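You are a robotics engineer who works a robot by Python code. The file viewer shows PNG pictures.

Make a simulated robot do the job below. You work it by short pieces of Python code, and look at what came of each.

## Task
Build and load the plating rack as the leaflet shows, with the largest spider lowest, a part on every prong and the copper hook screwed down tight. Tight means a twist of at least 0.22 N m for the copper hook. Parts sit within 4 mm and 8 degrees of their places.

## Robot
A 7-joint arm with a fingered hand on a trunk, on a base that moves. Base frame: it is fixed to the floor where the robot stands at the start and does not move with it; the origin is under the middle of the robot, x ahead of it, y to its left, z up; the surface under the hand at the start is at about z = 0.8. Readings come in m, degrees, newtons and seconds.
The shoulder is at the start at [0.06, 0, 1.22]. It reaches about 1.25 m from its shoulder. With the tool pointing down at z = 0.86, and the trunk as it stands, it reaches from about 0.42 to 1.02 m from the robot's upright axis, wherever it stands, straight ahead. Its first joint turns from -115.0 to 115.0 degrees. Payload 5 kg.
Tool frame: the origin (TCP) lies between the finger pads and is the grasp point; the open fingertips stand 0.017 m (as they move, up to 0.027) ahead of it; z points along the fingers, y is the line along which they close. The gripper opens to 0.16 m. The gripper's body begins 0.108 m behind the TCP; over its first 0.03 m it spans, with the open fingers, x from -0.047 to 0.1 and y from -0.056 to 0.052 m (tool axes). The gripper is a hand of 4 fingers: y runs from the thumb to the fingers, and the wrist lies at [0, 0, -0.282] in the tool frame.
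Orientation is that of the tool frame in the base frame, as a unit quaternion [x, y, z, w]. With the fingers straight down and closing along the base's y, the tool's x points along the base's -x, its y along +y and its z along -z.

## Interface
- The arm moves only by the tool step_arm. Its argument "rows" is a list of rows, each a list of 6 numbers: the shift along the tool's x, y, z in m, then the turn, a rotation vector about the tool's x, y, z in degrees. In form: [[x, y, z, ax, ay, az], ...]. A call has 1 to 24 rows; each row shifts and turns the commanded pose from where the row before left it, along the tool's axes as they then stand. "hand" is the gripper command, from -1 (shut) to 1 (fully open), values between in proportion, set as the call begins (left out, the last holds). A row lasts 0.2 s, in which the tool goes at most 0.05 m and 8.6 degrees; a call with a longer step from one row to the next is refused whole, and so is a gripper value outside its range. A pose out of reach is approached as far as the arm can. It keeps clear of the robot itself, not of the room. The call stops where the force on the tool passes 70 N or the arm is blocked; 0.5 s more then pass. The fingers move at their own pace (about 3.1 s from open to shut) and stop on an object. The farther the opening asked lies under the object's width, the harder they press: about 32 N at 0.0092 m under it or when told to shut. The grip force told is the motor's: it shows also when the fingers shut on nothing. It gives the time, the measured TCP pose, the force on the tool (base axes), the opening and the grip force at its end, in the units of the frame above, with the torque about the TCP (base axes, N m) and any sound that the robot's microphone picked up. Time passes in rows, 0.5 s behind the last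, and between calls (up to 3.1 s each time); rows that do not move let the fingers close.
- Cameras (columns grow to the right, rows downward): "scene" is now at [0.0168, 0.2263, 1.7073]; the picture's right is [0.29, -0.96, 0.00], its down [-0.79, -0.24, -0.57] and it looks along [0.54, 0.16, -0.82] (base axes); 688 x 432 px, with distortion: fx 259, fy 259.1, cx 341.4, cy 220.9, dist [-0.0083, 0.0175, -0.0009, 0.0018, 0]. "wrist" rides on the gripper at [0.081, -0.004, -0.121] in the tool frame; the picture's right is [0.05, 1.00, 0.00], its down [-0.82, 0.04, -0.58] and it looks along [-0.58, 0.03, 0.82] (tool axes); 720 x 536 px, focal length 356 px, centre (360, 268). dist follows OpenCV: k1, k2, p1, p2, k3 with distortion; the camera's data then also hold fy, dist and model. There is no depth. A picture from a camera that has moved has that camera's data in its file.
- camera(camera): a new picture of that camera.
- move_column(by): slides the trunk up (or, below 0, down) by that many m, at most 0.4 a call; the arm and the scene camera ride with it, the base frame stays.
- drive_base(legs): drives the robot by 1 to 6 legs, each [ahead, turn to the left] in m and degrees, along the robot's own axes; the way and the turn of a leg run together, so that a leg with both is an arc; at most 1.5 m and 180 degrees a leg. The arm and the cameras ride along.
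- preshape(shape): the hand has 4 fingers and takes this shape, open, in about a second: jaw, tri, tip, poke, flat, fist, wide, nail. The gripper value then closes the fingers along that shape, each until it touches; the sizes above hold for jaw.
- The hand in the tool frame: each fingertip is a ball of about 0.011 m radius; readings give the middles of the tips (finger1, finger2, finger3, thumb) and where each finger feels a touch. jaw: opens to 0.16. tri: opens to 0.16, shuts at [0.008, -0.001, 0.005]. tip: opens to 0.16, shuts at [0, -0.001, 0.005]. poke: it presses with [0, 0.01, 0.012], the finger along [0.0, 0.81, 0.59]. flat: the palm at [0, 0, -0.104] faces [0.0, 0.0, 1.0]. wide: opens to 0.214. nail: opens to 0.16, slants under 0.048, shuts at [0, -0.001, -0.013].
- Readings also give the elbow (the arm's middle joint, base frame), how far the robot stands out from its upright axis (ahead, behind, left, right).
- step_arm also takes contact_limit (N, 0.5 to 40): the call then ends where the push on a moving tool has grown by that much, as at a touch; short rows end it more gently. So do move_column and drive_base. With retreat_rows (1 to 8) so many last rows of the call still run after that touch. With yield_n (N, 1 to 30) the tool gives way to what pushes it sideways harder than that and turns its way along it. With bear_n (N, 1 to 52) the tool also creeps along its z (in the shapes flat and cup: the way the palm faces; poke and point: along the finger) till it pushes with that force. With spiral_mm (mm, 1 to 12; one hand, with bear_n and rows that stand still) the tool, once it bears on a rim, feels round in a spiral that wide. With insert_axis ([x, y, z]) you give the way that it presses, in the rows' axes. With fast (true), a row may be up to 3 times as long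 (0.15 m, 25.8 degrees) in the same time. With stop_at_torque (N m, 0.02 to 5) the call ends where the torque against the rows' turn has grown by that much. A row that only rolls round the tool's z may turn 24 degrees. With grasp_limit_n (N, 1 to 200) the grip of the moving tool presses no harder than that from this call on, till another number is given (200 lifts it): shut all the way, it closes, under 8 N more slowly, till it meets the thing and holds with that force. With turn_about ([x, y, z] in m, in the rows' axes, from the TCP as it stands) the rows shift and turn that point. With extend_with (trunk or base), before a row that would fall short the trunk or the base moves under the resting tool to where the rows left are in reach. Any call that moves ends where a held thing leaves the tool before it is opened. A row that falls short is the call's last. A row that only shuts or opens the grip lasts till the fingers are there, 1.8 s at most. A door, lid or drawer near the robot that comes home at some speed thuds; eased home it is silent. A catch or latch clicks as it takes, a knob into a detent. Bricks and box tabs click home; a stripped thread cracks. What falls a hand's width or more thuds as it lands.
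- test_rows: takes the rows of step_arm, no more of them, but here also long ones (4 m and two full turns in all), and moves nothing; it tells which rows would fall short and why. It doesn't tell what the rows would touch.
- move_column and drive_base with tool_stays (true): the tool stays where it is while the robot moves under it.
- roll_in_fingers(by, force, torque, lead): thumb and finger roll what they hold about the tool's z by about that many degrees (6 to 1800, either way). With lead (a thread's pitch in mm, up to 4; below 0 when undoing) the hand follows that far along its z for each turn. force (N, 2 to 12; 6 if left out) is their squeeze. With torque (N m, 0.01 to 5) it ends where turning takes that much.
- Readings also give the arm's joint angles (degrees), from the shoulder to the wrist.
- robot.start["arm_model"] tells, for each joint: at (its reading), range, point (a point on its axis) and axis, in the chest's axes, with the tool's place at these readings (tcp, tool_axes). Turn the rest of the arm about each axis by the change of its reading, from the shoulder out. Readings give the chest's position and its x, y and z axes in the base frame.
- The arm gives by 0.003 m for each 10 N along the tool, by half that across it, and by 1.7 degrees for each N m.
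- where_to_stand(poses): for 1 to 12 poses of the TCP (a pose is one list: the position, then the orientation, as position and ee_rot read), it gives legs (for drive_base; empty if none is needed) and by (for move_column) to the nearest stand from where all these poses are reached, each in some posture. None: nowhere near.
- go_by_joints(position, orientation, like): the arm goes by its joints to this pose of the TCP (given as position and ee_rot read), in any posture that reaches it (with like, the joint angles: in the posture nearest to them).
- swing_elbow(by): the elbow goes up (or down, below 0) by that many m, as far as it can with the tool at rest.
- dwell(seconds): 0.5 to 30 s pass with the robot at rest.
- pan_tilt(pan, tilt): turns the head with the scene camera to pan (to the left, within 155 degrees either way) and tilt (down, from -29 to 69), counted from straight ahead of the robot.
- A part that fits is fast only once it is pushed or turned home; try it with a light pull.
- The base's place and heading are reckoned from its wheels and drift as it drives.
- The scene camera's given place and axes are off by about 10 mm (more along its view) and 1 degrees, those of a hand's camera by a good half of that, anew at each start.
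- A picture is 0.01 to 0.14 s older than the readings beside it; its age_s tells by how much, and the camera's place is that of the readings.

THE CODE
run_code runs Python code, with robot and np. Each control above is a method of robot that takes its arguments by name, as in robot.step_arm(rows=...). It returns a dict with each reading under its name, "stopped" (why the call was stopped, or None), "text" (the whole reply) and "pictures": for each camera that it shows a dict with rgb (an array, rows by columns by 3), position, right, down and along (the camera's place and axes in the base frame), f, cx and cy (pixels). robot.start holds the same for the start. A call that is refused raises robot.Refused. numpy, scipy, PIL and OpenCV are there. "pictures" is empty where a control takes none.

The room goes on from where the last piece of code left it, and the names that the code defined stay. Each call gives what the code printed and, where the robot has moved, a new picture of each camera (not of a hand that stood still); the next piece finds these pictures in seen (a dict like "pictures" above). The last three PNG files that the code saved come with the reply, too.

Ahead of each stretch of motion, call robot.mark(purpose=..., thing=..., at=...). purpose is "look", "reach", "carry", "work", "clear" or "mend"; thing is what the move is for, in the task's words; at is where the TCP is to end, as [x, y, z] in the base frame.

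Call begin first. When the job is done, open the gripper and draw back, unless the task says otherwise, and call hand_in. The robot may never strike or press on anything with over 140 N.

Request:
begin()

```text
The code runs in /workdir/runs/start0.
time: 0.0
position: [0.6387, 0.0021, 1.2627]
ee_rot: [0.0, 1.0, 0.0, 0.001]
contact_force: [-0.6, -0.1, -1.1]
wrist_torque: [0.03, 0.03, -0.01]
grip_width: 0.16
gripper_force: 0.1
shape: jaw
fingertips: [[0.0306, 0.0907, 0.0067], [0.0001, 0.0893, 0.0074], [-0.0299, 0.0905, 0.0062], [-0.0003, -0.0917, 0.0042]]
joint angles: [8.9, 11.8, 10.5, 103.5, -2.3, 65.0, -87.6]
elbow: [0.2014, -0.0149, 1.703]
trunk travel left (down, up): [-0.575, 0.415]
robot x, y, heading: [-0.001, 0.0014, -0.0]
stands out: [0.689, 0.31, 0.35, 0.35]
chest position: [-0.0002, -0.0003, 1.2197]
chest axes: [[1.0, 0.0, -0.0001], [0.0, 1.0, -0.0001], [0.0001, 0.0001, 1.0]]
head pan, tilt: [16.7, 55.6]
at 0 s; pictures: scene, wrist
```

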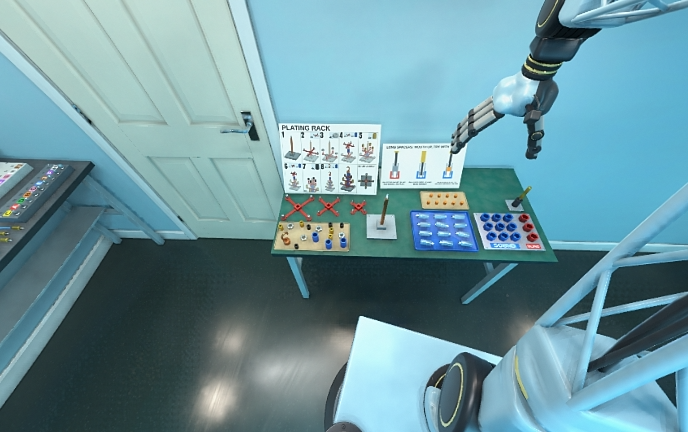

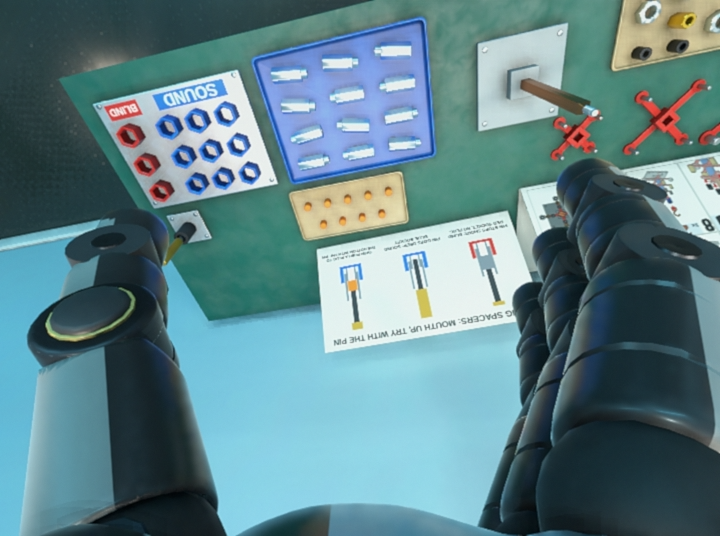

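```python
from PIL import Image
import cv2, os
print(os.getcwd())
print(robot.start.keys())
print(robot.start['arm_model'])
for k,p in robot.start['pictures'].items():
    print(k,{a:b for a,b in p.items() if a!='rgb'})
s=robot.start['pictures']['scene']['rgb']
def crop(img,x0,y0,x1,y1,sc,name):
    im=Image.fromarray(img[y0:y1,x0:x1]).resize((int((x1-x0)*sc),int((y1-y0)*sc)),Image.LANCZOS); im.save(name)
crop(s,265,110,565,270,5,'a.png')
crop(s,270,115,390,200,10,'b.png')
w=robot.start['pictures']['wrist']['rgb']
Image.fromarray(w[::-1,::-1]).resize((1440,1072),Image.LANCZOS).save('c.png')
```

```text
/workdir/runs/start0
dict_keys(['stopped', 'text', 'time', 'position', 'ee_rot', 'contact_force', 'wrist_torque', 'grip_width', 'gripper_force', 'shape', 'fingertips', 'joint angles', 'elbow', 'trunk travel left (down, up)', 'robot x, y, heading', 'stands out', 'chest position', 'chest axes', 'head pan, tilt', 'pictures', 'arm_model'])
{'at': [8.89, 11.76, 10.54, 103.48, -2.34, 64.97, -87.58], 'range': [[-112.0, 112.0], [-18.0, 155.0], [-147.0, 147.0], [2.0, 147.0], [-164.0, 164.0], [-115.0, 115.0], [-172.0, 172.0]], 'point': [[0.0599, -0.0001, -0.0999], [0.0599, -0.0001, 0.0001], [0.0901, -0.0048, 0.1467], [0.2027, -0.0145, 0.4801], [0.3546, -0.0098, 0.4569], [0.6382, 0.0023, 0.3243], [0.6382, 0.0023, 0.2543]], 'axis': [[0.0001, 0.0001, -1.0], [0.1546, 0.988, 0.0001], [0.2014, -0.0316, 0.979], [-0.025, 0.999, 0.0374], [0.9053, 0.0385, -0.4231], [-0.0423, 0.9991, 0.0004], [0.0001, 0.0004, -1.0]], 'slides': [False, False, False, False, False, False, False], 'tcp': [0.6382, 0.0024, 0.0426], 'tool_axes': [[-1.0, 0.0, -0.0001], [0.0, 1.0, 0.0004], [0.0001, 0.0004, -1.0]]}
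scene {'position': array([0.0168, 0.2263, 1.7073]), 'right': array([ 2.871e-01, -9.579e-01,  1.000e-04]), 'down': array([-0.7901, -0.2368, -0.5654]), 'along': array([ 0.5416,  0.1623, -0.8248]), 'f': 259.0, 'cx': 341.4, 'cy': 220.9, 'fy': 259.1, 'dist': array([-0.0083,  0.0175, -0.0009,  0.0018,  0.    ]), 'model': 'radial', 'age_s': 0.026}
wrist {'position': array([ 0.5564, -0.0028,  1.3835]), 'right': array([-5.150e-02,  9.987e-01, -2.000e-04]), 'down': array([0.8151, 0.0421, 0.5777]), 'along': array([ 0.5771,  0.0296, -0.8162]), 'f': 356.0, 'cx': 360.0, 'cy': 268.0, 'age_s': 0.029}
at 0 s; pictures: a.png, b.png, c.png
```

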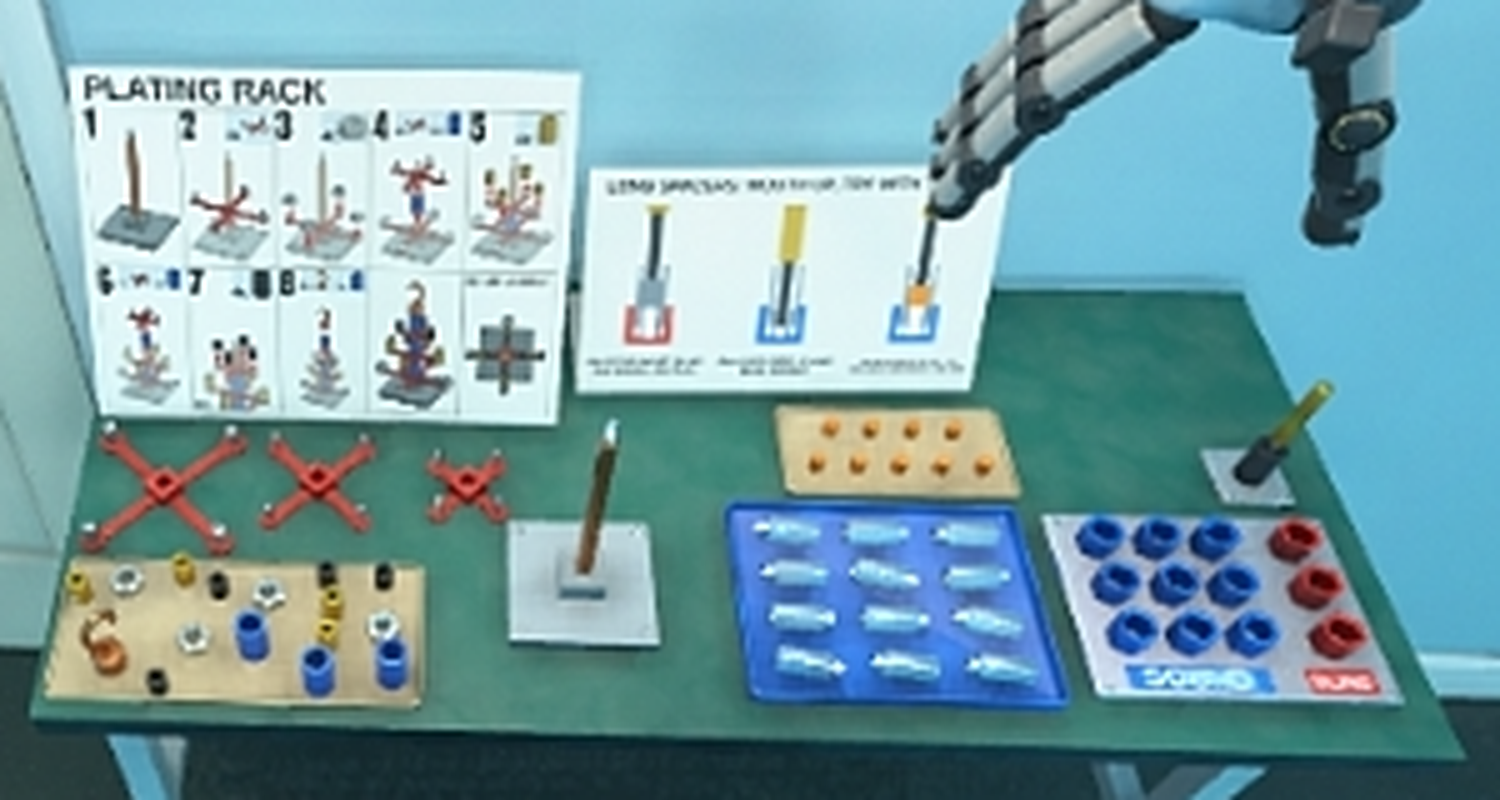

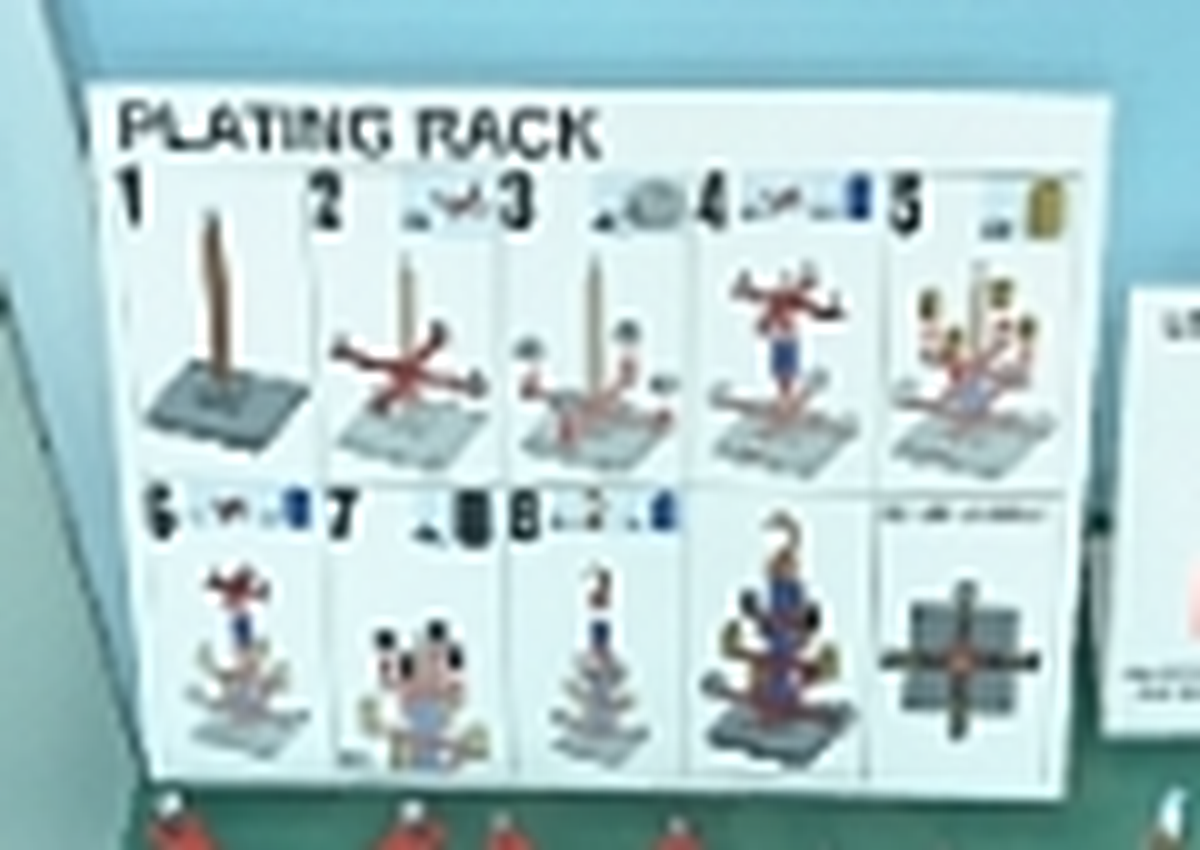

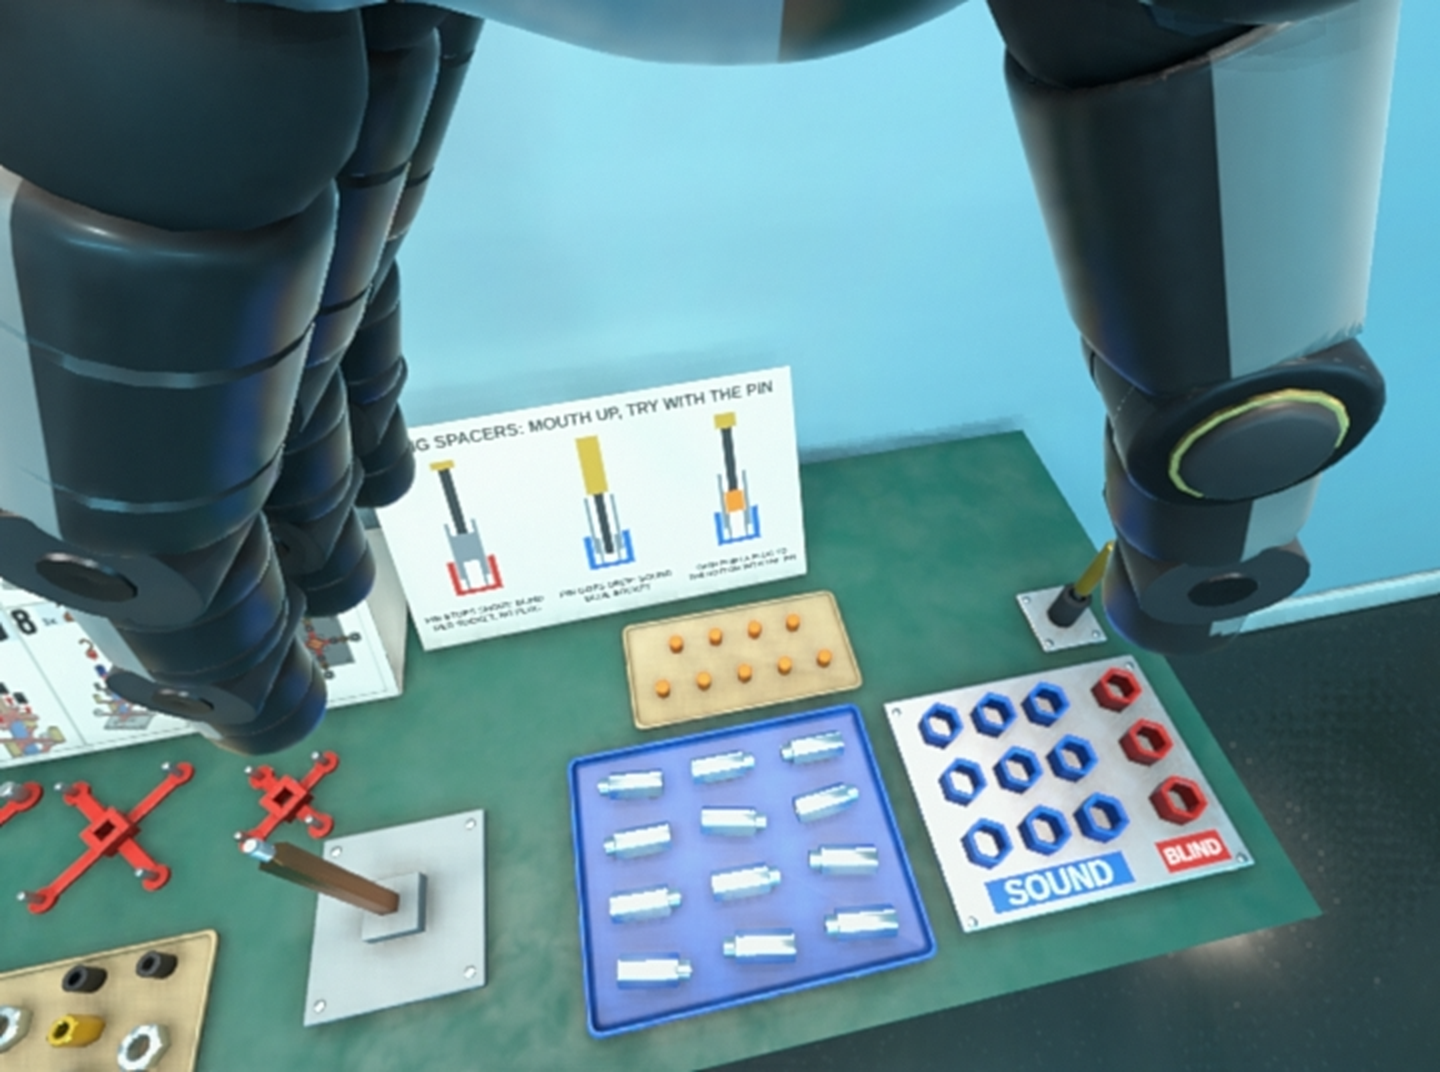

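```python
from scipy.spatial.transform import Rotation as R
def proj(p,P):
    P=np.atleast_2d(P).astype(float)-p['position']
    x=P@p['right']/(P@p['along']); y=P@p['down']/(P@p['along'])
    if 'dist' in p:
        k1,k2,p1,p2,k3=p['dist']; r2=x*x+y*y; g=1+k1*r2+k2*r2*r2+k3*r2**3
        x,y=x*g+2*p1*x*y+p2*(r2+2*x*x), y*g+p1*(r2+2*y*y)+2*p2*x*y
    return np.c_[x*p['f']+p['cx'], y*p.get('fy',p['f'])+p['cy']]
def ray(p,u,v):
    if 'dist' in p:
        K=np.array([[p['f'],0,p['cx']],[0,p['fy'],p['cy']],[0,0,1]])
        x,y=cv2.undistortPoints(np.array([[[u,v]]],float),K,np.array(p['dist']))[0,0]
    else: x,y=(u-p['cx'])/p['f'],(v-p['cy'])/p['f']
    d=p['along']+x*p['right']+y*p['down']; return d/np.linalg.norm(d)
def onz(p,u,v,z):
    d=ray(p,u,v); return p['position']+d*(z-p['position'][2])/d[2]
def tri(obs):
    A=np.zeros((3,3));b=np.zeros(3)
    for p,u,v in obs:
        d=ray(p,u,v);M=np.eye(3)-np.outer(d,d);A+=M;b+=M@p['position']
    X=np.linalg.solve(A,b)
    return X,[np.round(proj(p,X)[0]-[u,v],1) for p,u,v in obs]
def top(p,x0,x1,y0,y1,z,res,name,grid=0.05):
    xs=np.arange(x1,x0,-res); ys=np.arange(y1,y0,-res)
    X,Y=np.meshgrid(xs,ys,indexing='ij')
    uv=proj(p,np.c_[X.ravel(),Y.ravel(),np.full(X.size,z)]).reshape(X.shape+(2,)).astype(np.float32)
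    im=cv2.remap(p['rgb'],uv[...,0],uv[...,1],cv2.INTER_CUBIC).copy()
    if grid:
        for x in np.arange(np.ceil(x0/grid)*grid,x1,grid):
            r=int(round((x1-x)/res)); cv2.line(im,(0,r),(12,r),(255,255,0),1); cv2.putText(im,'%.3f'%x,(14,r+4),0,0.4,(255,255,0),1)
            for y in np.arange(np.ceil(y0/grid)*grid,y1,grid):
                c=int(round((y1-y)/res)); cv2.drawMarker(im,(c,r),(255,0,255),0,5,1)
        for y in np.arange(np.ceil(y0/grid)*grid,y1,grid):
            c=int(round((y1-y)/res)); cv2.line(im,(c,0),(c,12),(255,255,0),1); cv2.putText(im,'%.3f'%y,(c-18,24),0,0.4,(255,255,0),1)
    if name: Image.fromarray(im).save(name)
    return im
S0=robot.start['pictures']['scene']; W0=robot.start['pictures']['wrist']
top(S0,0.35,1.0,-0.4,0.75,0.8,0.0008,'a.png')
top(W0,0.35,1.0,-0.4,0.75,0.8,0.0008,'b.png')
# triangulate some
def sa(u,v): return (265+(u+.5)/5-.5,110+(v+.5)/5-.5)
def wc(u,v): return (719-((u+.5)/2-.5),535-((v+.5)/2-.5))
for n,a,b in [('plate nl',(509,643),(305,1024)),('plate nr',(661,645),(487,984)),('plate fr',(648,522),(484,811)),('posttop',(612,424),(250,845)),('table nr',(1465,757),(1321,912)),('table fr',(1245,293),(1023,431))]:
    print(n,tri([(S0,*sa(*a)),(W0,*wc(*b))]))
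```

```text
plate nl (array([0.55285502, 0.27864946, 0.80566748]), [array([0.8, 1.1]), array([2.9, 2.8])])
plate nr (array([0.58140278, 0.16076497, 0.81333811]), [array([1. , 1.1]), array([3.4, 2.8])])
plate fr (array([0.69419591, 0.19104578, 0.81568725]), [array([1.1, 1.5]), array([3.8, 3.6])])
posttop (array([0.62645835, 0.23899983, 1.00582549]), [array([0.7, 1.4]), array([3.8, 4.3])])
table nr (array([ 0.64947965, -0.41659141,  0.82947032]), [array([-0.1, -0. ]), array([-0.1,  0.1])])
table fr (array([ 1.02843147, -0.25751864,  0.90171791]), [array([0.7, 0.1]), array([1.5, 0. ])])
at 0 s; pictures: a.png, b.png
```

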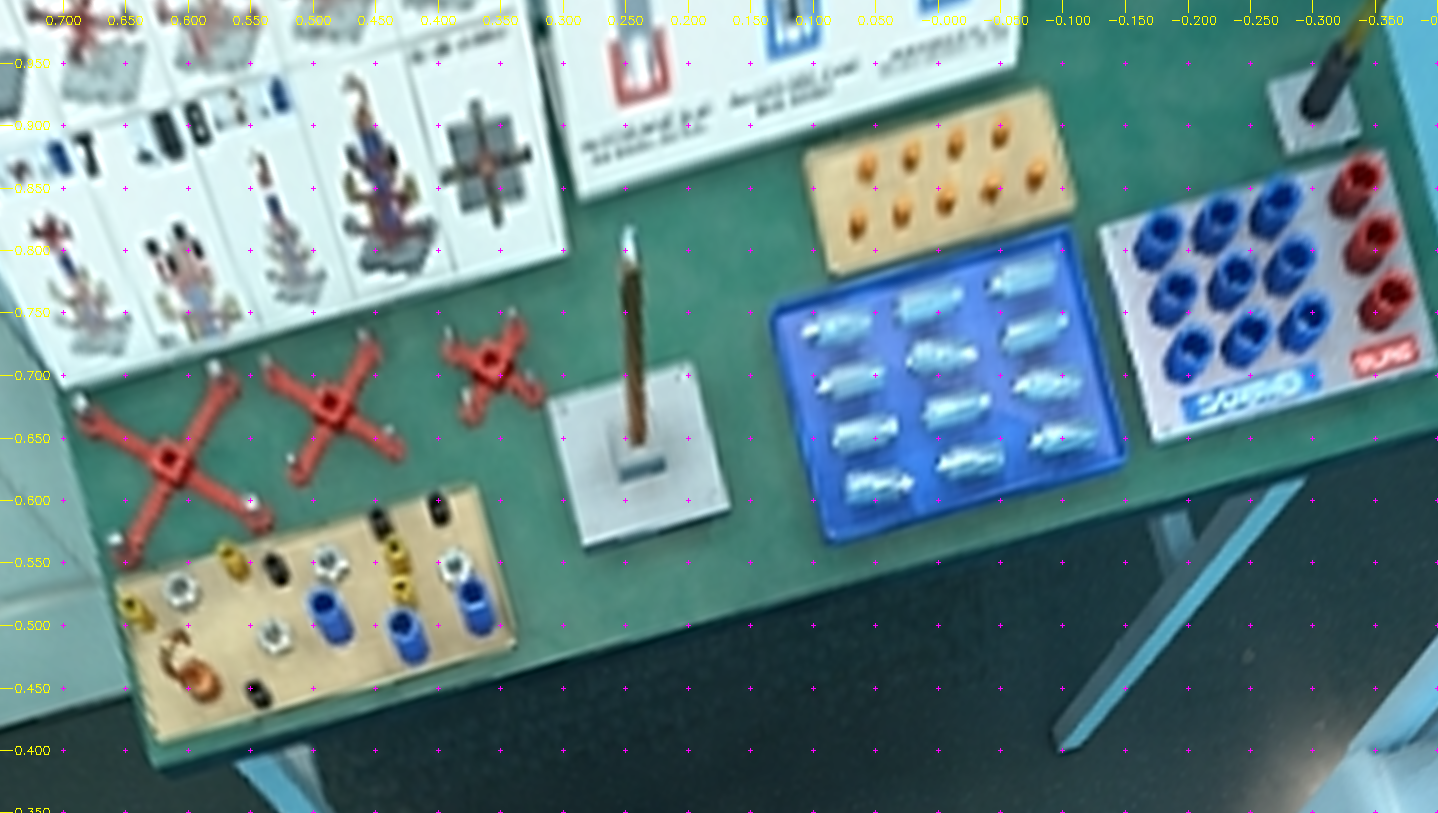

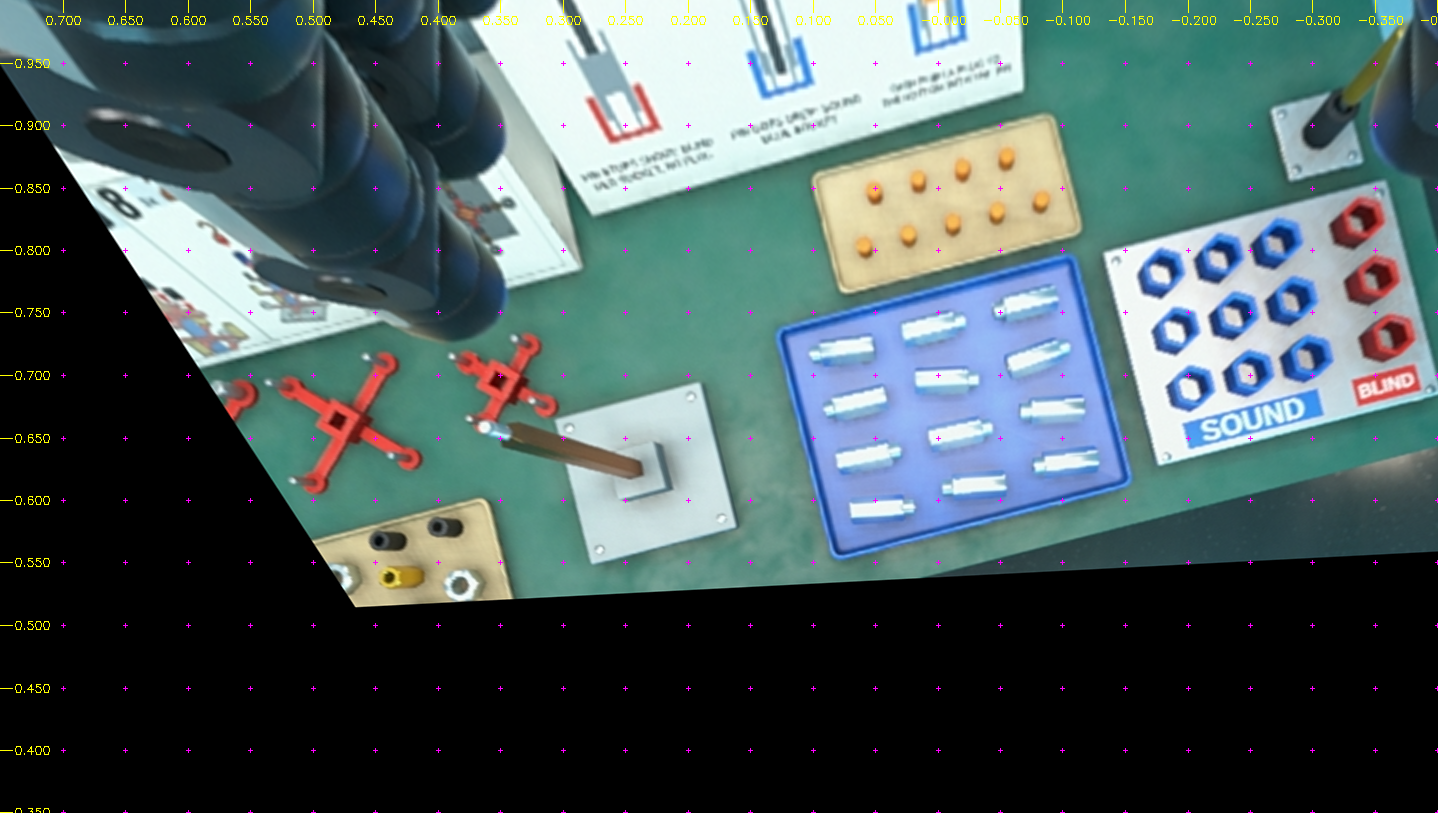

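```python
wf=W0['rgb'][::-1,::-1].copy()
crop(wf,0,365,250,536,6,'a.png')
crop(S0['rgb'],270,185,400,258,11,'b.png')
crop(S0['rgb'],430,0,688,180,5,'c.png')
print(robot.start['text'])
```

```text
time: 0.0
position: [0.6387, 0.0021, 1.2627]
ee_rot: [0.0, 1.0, 0.0, 0.001]
contact_force: [-0.6, -0.1, -1.1]
wrist_torque: [0.03, 0.03, -0.01]
grip_width: 0.16
gripper_force: 0.1
shape: jaw
fingertips: [[0.0306, 0.0907, 0.0067], [0.0001, 0.0893, 0.0074], [-0.0299, 0.0905, 0.0062], [-0.0003, -0.0917, 0.0042]]
joint angles: [8.9, 11.8, 10.5, 103.5, -2.3, 65.0, -87.6]
elbow: [0.2014, -0.0149, 1.703]
trunk travel left (down, up): [-0.575, 0.415]
robot x, y, heading: [-0.001, 0.0014, -0.0]
stands out: [0.689, 0.31, 0.35, 0.35]
chest position: [-0.0002, -0.0003, 1.2197]
chest axes: [[1.0, 0.0, -0.0001], [0.0, 1.0, -0.0001], [0.0001, 0.0001, 1.0]]
head pan, tilt: [16.7, 55.6]
at 0 s; pictures: a.png, b.png, c.png
```

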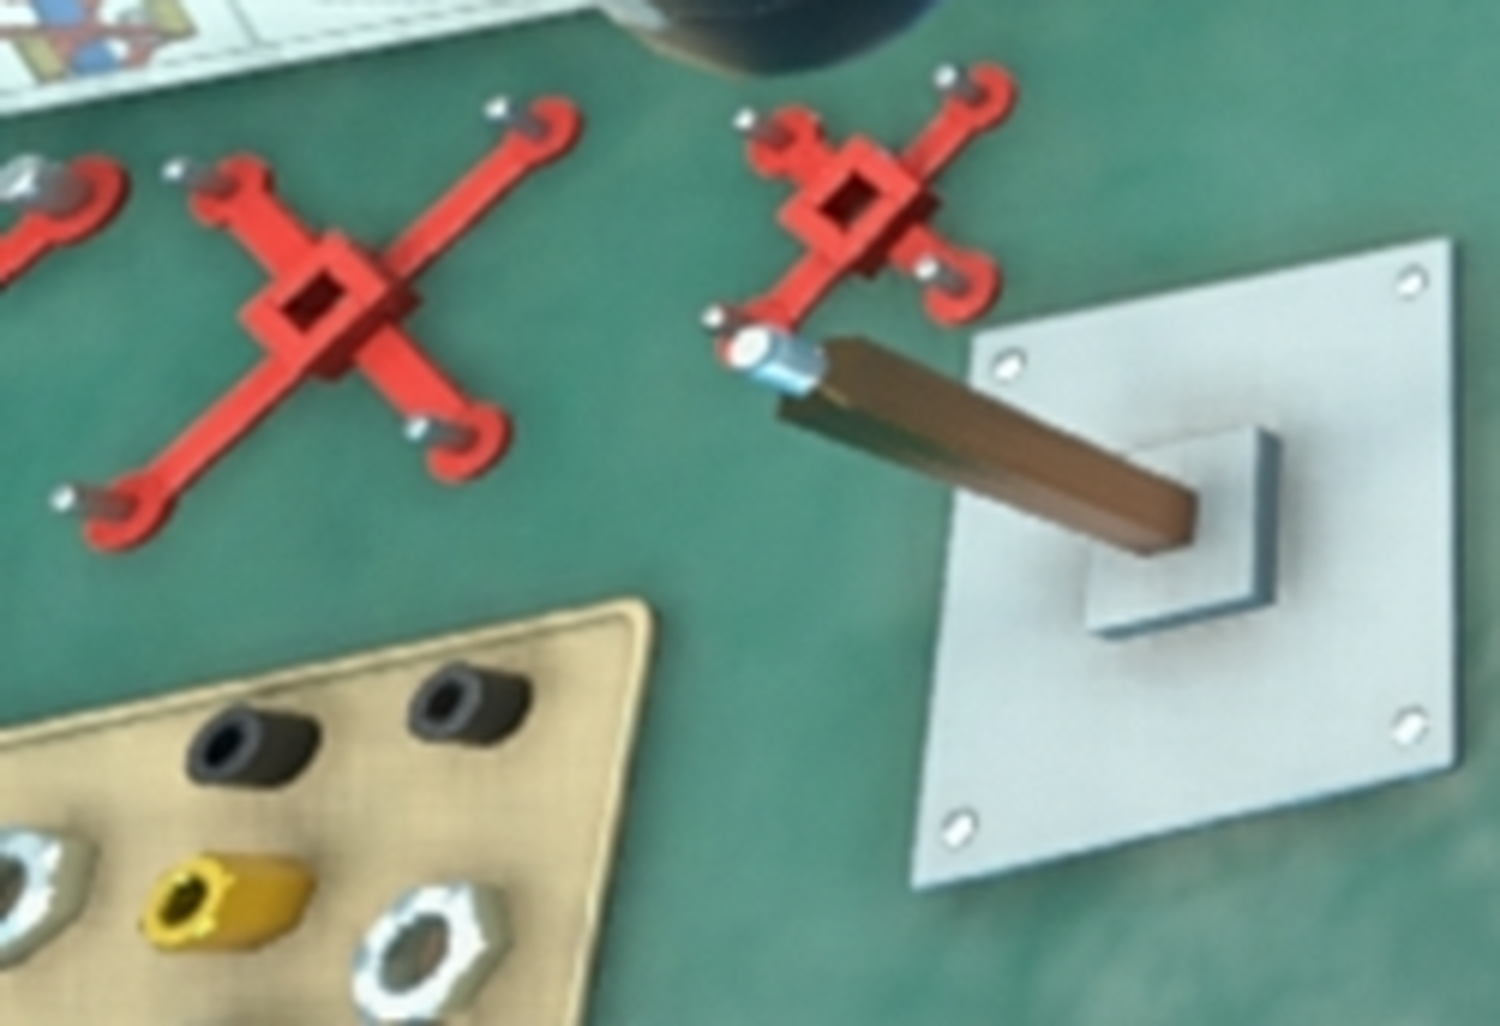

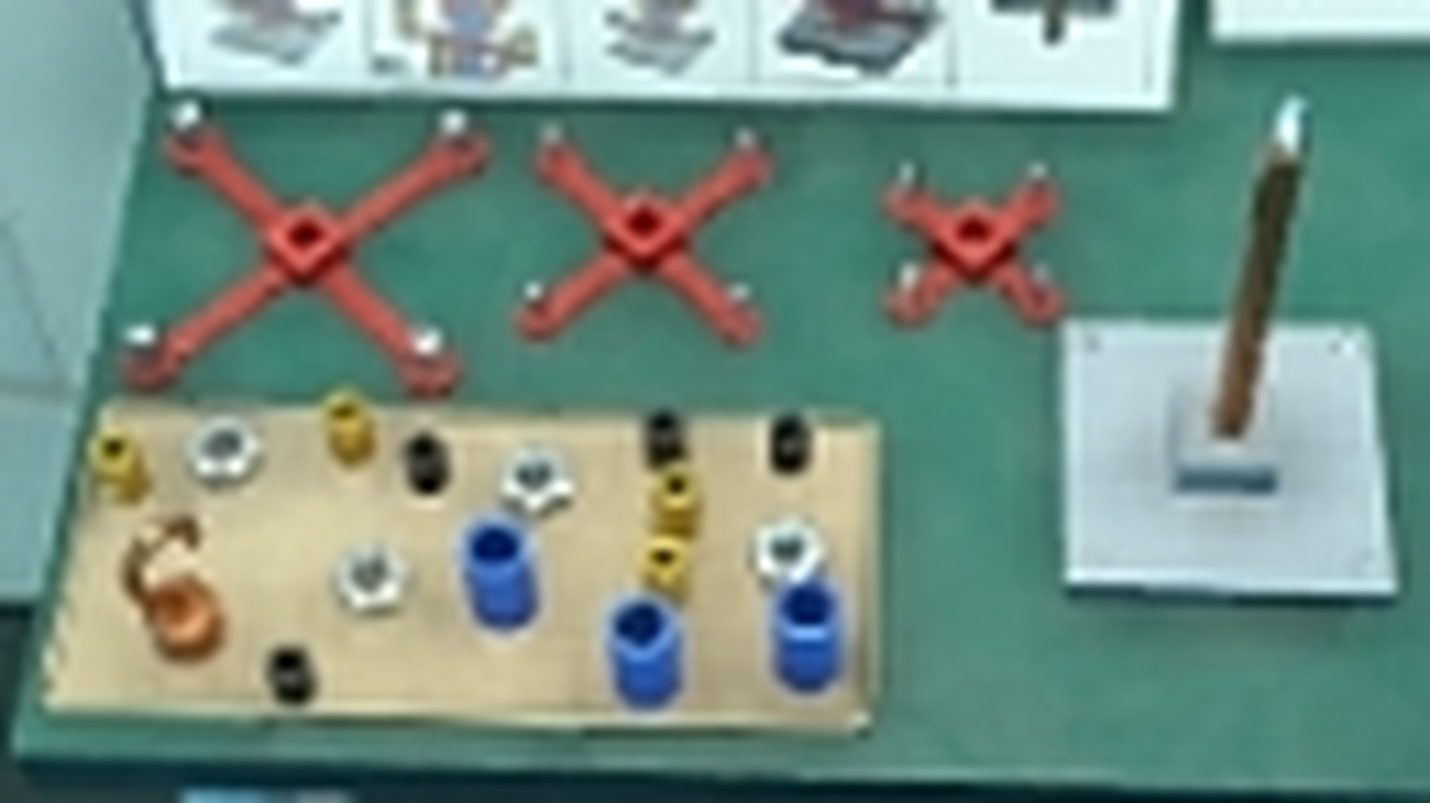

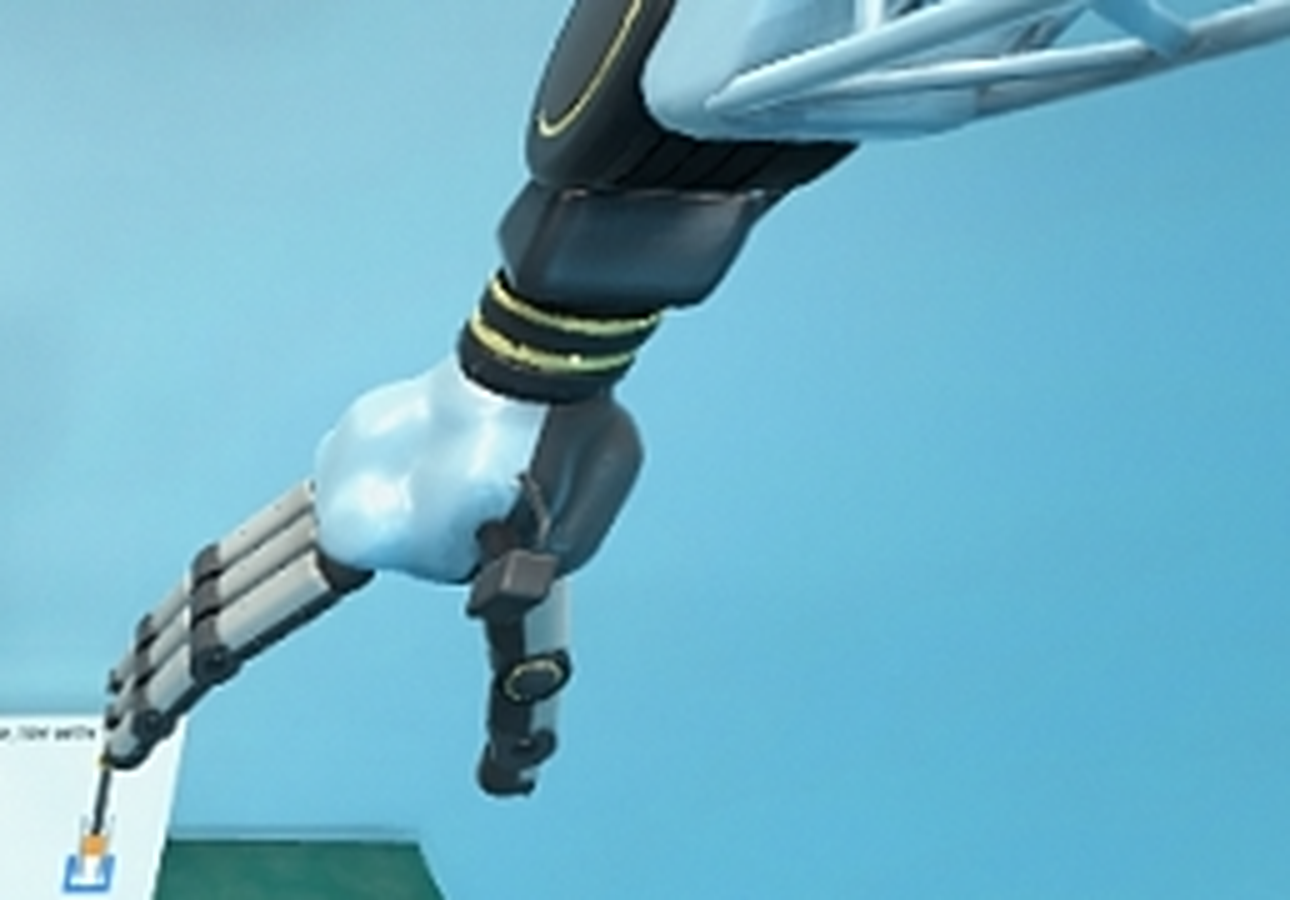

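```python
from scipy.optimize import least_squares
bl=onz(S0,*sa(98,417),0.8); br=onz(S0,*sa(557,424),0.8)
print(bl,br)
u=(bl-br)/np.linalg.norm(bl-br); n=np.cross(u,[0,0,1])
def f(x):
    d=n*x[0]+np.array([0,0,x[1]])
    return np.r_[proj(S0,bl+d)[0]-sa(68,67),proj(S0,br+d)[0]-sa(581,73)]
r=least_squares(f,[0.05,0.3]);print(n,r.x,r.fun)
bl2=onz(S0,*sa(576,393),0.8); br2=onz(S0,*sa(971,389),0.8);print(bl2,br2)
def f(x):
    d=n*x[0]+np.array([0,0,x[1]])
    return np.r_[proj(S0,bl2+d)[0]-sa(591,168),proj(S0,br2+d)[0]-sa(1010,166)]
r=least_squares(f,[0.05,0.3]);print(n,r.x,r.fun)

LOG=[]; last=robot.start
def pose(r=None):
    r=r or last; return np.array(r['position'],float),R.from_quat(r['ee_rot'])
def rec(r,tag=''):
    global last
    last=r; LOG.append(dict(tag=tag,r=r)); return r
rec(robot.start,'start')
DOWN=R.from_quat([0,1,0,0])
def ori(yaw,tilt=0,roll=0):
    # yaw: heading of the tool's -x; tilt>0: fingers point ahead, hand leans to the camera side
    return R.from_euler('z',yaw,degrees=True)*R.from_euler('y',-tilt,degrees=True)*R.from_euler('x',roll,degrees=True)*DOWN
def ytr(Rm=None):
    Rm=Rm if Rm is not None else pose()[1]
    e=(Rm*DOWN.inv()).as_euler('ZYX',degrees=True); return np.round([e[0],-e[1],e[2]],2)
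def rows_from(p0,R0,poses):
    rows=[]
    for p,Rm in poses:
        rows.append([float(v) for v in np.r_[R0.inv().apply(p-p0),(R0.inv()*Rm).as_rotvec(degrees=True)]]); p0,R0=p,Rm
    return rows
def path(wps,v=0.04,w=7.5,blend=0.03,vend=0.008,v0=0.012,acc=0.014,start=None):
    # wps: list of (pos, rot); corners rounded; eased start and end
    p0,R0=start or pose()
    P=[p0]+[np.array(a,float) for a,_ in wps]; Q=[R0]+[b for _,b in wps]
    def lerp(a,b,t): return (a[0]+(b[0]-a[0])*t, a[1]*R.from_rotvec((a[1].inv()*b[1]).as_rotvec()*t))
    def dist(a,b): return max(np.linalg.norm(a[0]-b[0]),(a[1].inv()*b[1]).magnitude()*180/np.pi*v/w)
    N=list(zip(P,Q)); dense=[N[0]]; cur=N[0]
    for i in range(1,len(N)):
        if i<len(N)-1:
            bl_=blend[i-1] if np.ndim(blend) else blend
            a=lerp(N[i],N[i-1],min(0.5,bl_/max(1e-6,np.linalg.norm(P[i]-P[i-1])))); b=lerp(N[i],N[i+1],min(0.5,bl_/max(1e-6,np.linalg.norm(P[i]-P[i+1]))))
            dense+=[lerp(cur,a,t) for t in np.linspace(0,1,30)[1:]]
            dense+=[lerp(lerp(a,N[i],t),lerp(N[i],b,t),t) for t in np.linspace(0,1,20)[1:]]; cur=b
        else: dense+=[lerp(cur,N[i],t) for t in np.linspace(0,1,30)[1:]]
    s=np.r_[0,np.cumsum([dist(dense[i],dense[i+1])+1e-9 for i in range(len(dense)-1)])]; L=s[-1]
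    n=1
    while True:
        st=np.array([min(v,v0+acc*k,vend+acc*(n-1-k)) for k in range(n)])
        if st.sum()>=L: break
        n+=1
    out=[]
    for x in np.cumsum(st*L/st.sum()):
        j=min(np.searchsorted(s,x),len(s)-1); j=max(j,1); out.append(lerp(dense[j-1],dense[j],min(1,(x-s[j-1])/(s[j]-s[j-1]))))
    return rows_from(p0,R0,out)
def show(r=None):
    r=r or last
    print('t',r['time'],'p',r['position'],'ytr',ytr(R.from_quat(r['ee_rot'])),'F',r['contact_force'],'T',r['wrist_torque'],'w',r['grip_width'],'gf',r['gripper_force'],'stop',r['stopped'])
    known=('time','position','ee_rot','contact_force','wrist_torque','grip_width','gripper_force','shape','elbow','trunk','robot x','stands','chest','head')
    for l in r['text'].split('\n'):
        if not l.startswith(known): print('   ',l)
def go(wps,hand=None,tag='',kw={},**k):
    rows=path(wps,**k)
    while rows:
        a=dict(kw); 
        if hand is not None: a['hand']=hand; hand=None
        n=len(rows) if len(rows)<=24 else (len(rows)+1)//2
        r=rec(robot.step_arm(rows=rows[:n],**a),tag); rows=rows[n:]
        if r['stopped']: break
    show(r); return r
def hv(w): return float(np.clip(w/0.08-1,-1,1))
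print(np.round(path([([0.56,0.33,1.16],ori(14))]),3))
```

```text
[0.68574276 0.7010145  0.8       ] [0.79832737 0.29566816 0.8       ]
[ 0.96352502  0.26761827 -0.        ] [0.15465531 0.25819223] [ 0.06496106  0.03131305  0.12636355 -0.02769518]
[0.84015554 0.28683821 0.8       ] [ 0.95015104 -0.06404451  0.8       ]
[ 0.96352502  0.26761827 -0.        ] [0.11504191 0.16323861] [-0.08770588  0.21004239  0.0250834  -0.21108944]
[[ 2.000e-03  1.000e-02  3.000e-03 -0.000e+00  4.000e-03 -4.370e-01]
 [ 5.000e-03  2.200e-02  7.000e-03 -1.000e-03  8.000e-03 -9.480e-01]
 [ 7.000e-03  3.400e-02  1.100e-02 -1.000e-03  1.200e-02 -1.458e+00]
 [ 7.000e-03  3.500e-02  1.100e-02 -1.000e-03  1.200e-02 -1.458e+00]
 [ 6.000e-03  3.500e-02  1.100e-02 -1.000e-03  1.200e-02 -1.458e+00]
 [ 5.000e-03  3.500e-02  1.100e-02 -1.000e-03  1.200e-02 -1.458e+00]
 [ 4.000e-03  3.500e-02  1.100e-02 -1.000e-03  1.200e-02 -1.458e+00]
 [ 3.000e-03  3.500e-02  1.100e-02 -1.000e-03  1.200e-02 -1.458e+00]
 [ 2.000e-03  3.500e-02  1.100e-02 -1.000e-03  1.200e-02 -1.458e+00]
 [ 1.000e-03  3.200e-02  1.000e-02 -1.000e-03  1.100e-02 -1.312e+00]
 [ 0.000e+00  1.900e-02  6.000e-03 -1.000e-03  7.000e-03 -8.020e-01]
 [-0.000e+00  7.000e-03  2.000e-03 -0.000e+00  2.000e-03 -2.920e-01]]
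at 0 s; pictures: none, as the robot has not moved
```

```python
robot.mark(purpose='reach',thing='largest spider',at=[0.62,0.61,0.82])
r=rec(robot.preshape(shape='tip'),'pre'); show()
r=go([([0.56,0.26,1.15],ori(4))],hand=hv(0.05),tag='way1')
print(r['pictures'].keys())
Image.fromarray(r['pictures']['wrist']['rgb'][::-1,::-1]).resize((1440,1072),Image.LANCZOS).save('a.png')
```

```text
t 0.9 p [0.6387, 0.0021, 1.2627] ytr [0.   0.11 0.  ] F [0.8, 0.1, -0.6] T [-0.01, 0.02, 0.0] w 0.16 gf 0.0 stop None
    fingertips: [[0.0299, 0.1177, -0.0089], [0.0001, 0.0893, 0.0074], [-0.0295, 0.1181, -0.0092], [0.0001, -0.0931, 0.0042]]
    joint angles: [8.9, 11.8, 10.5, 103.5, -2.3, 65.0, -87.6]
t 3.4 p [0.5586, 0.2619, 1.1487] ytr [ 4.01 -0.23  0.12] F [0.6, -0.5, -0.9] T [-0.03, 0.01, 0.0] w 0.0503 gf 2.6 stop None
    fingertips: [[0.0298, 0.1238, -0.014], [-0.0002, 0.0287, 0.0051], [-0.0301, 0.124, -0.0134], [-0.0007, -0.0422, 0.0038]]
    joint angles: [-10.8, 16.8, 19.6, 113.1, -6.8, 51.4, -60.2]
    joints allow a turn about the tool's z of: [300.0, -160.0]
dict_keys([])
Traceback (most recent call last):
  File "code5", line 6, in <module>
    Image.fromarray(r['pictures']['wrist']['rgb'][::-1,::-1]).resize((1440,1072),Image.LANCZOS).save('a.png')
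                    ~~~~~~~~~~~~~^^^^^^^^^
KeyError: 'wrist'
at 3 s; pictures: scene, wrist
```

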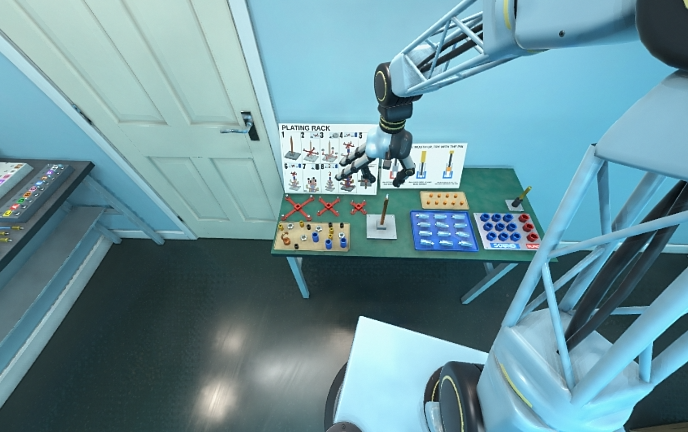

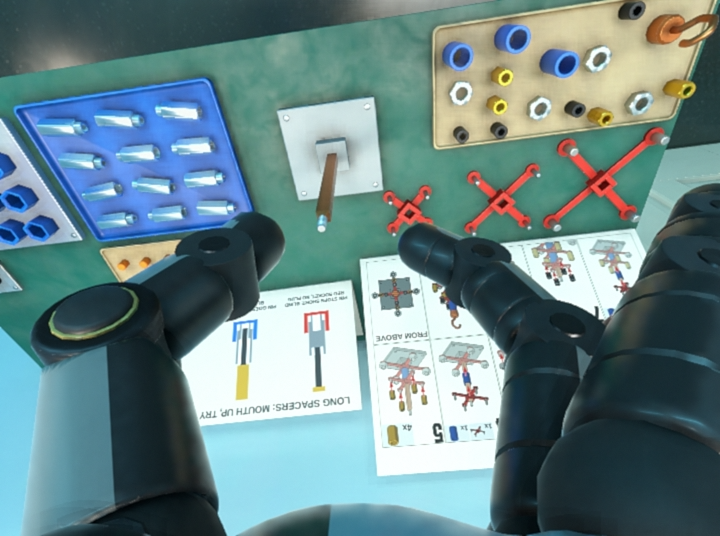

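```python
PICS=[]
def snap(tag='',cam='wrist'):
    r=robot.camera(camera=cam)
    p=r['pictures'][cam]
    if 'position' in r and 'ee_rot' in r: rec(r,'cam')
    if cam=='wrist':
        PICS.append(dict(tag=tag,p=p,pos=np.array(last['position']),q=np.array(last['ee_rot']),tips=last.get('fingertips')))
    return p
PICS.append(dict(tag='start',p=W0,pos=np.array(robot.start['position']),q=np.array(robot.start['ee_rot']),tips=robot.start['fingertips']))
r=robot.camera(camera='wrist'); print(r['text']); print(r.keys())
W1=snap('way1')
def flip(p): return p['rgb'][::-1,::-1].copy()
def big(p,name='a.png',sc=2): Image.fromarray(flip(p)).resize((720*sc,536*sc),Image.LANCZOS).save(name)
big(W1)
crop(flip(W1),60,50,370,310,4.5,'b.png')
for d in PICS:
    Rm=R.from_quat(d['q']); p=d['p']
    print(Rm.inv().apply(p['position']-d['pos']),Rm.inv().apply(p['right']),Rm.inv().apply(p['down']),Rm.inv().apply(p['along']))
```

```text
taken
dict_keys(['stopped', 'text', 'taken', 'pictures'])
[ 0.08205824 -0.0049     -0.12096436] [5.1500297e-02 9.9870000e-01 9.6999703e-05] [-0.81625377  0.0421     -0.57606865] [-0.57546645  0.0296      0.81735257]
[ 0.08219909 -0.00573468 -0.12179053] [ 5.22499470e-02  9.98609115e-01 -9.58049040e-04] [-0.81489445  0.04204546 -0.57811756] [-0.57731372  0.03105397  0.81600633]
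at 3 s; pictures: a.png, b.png
```

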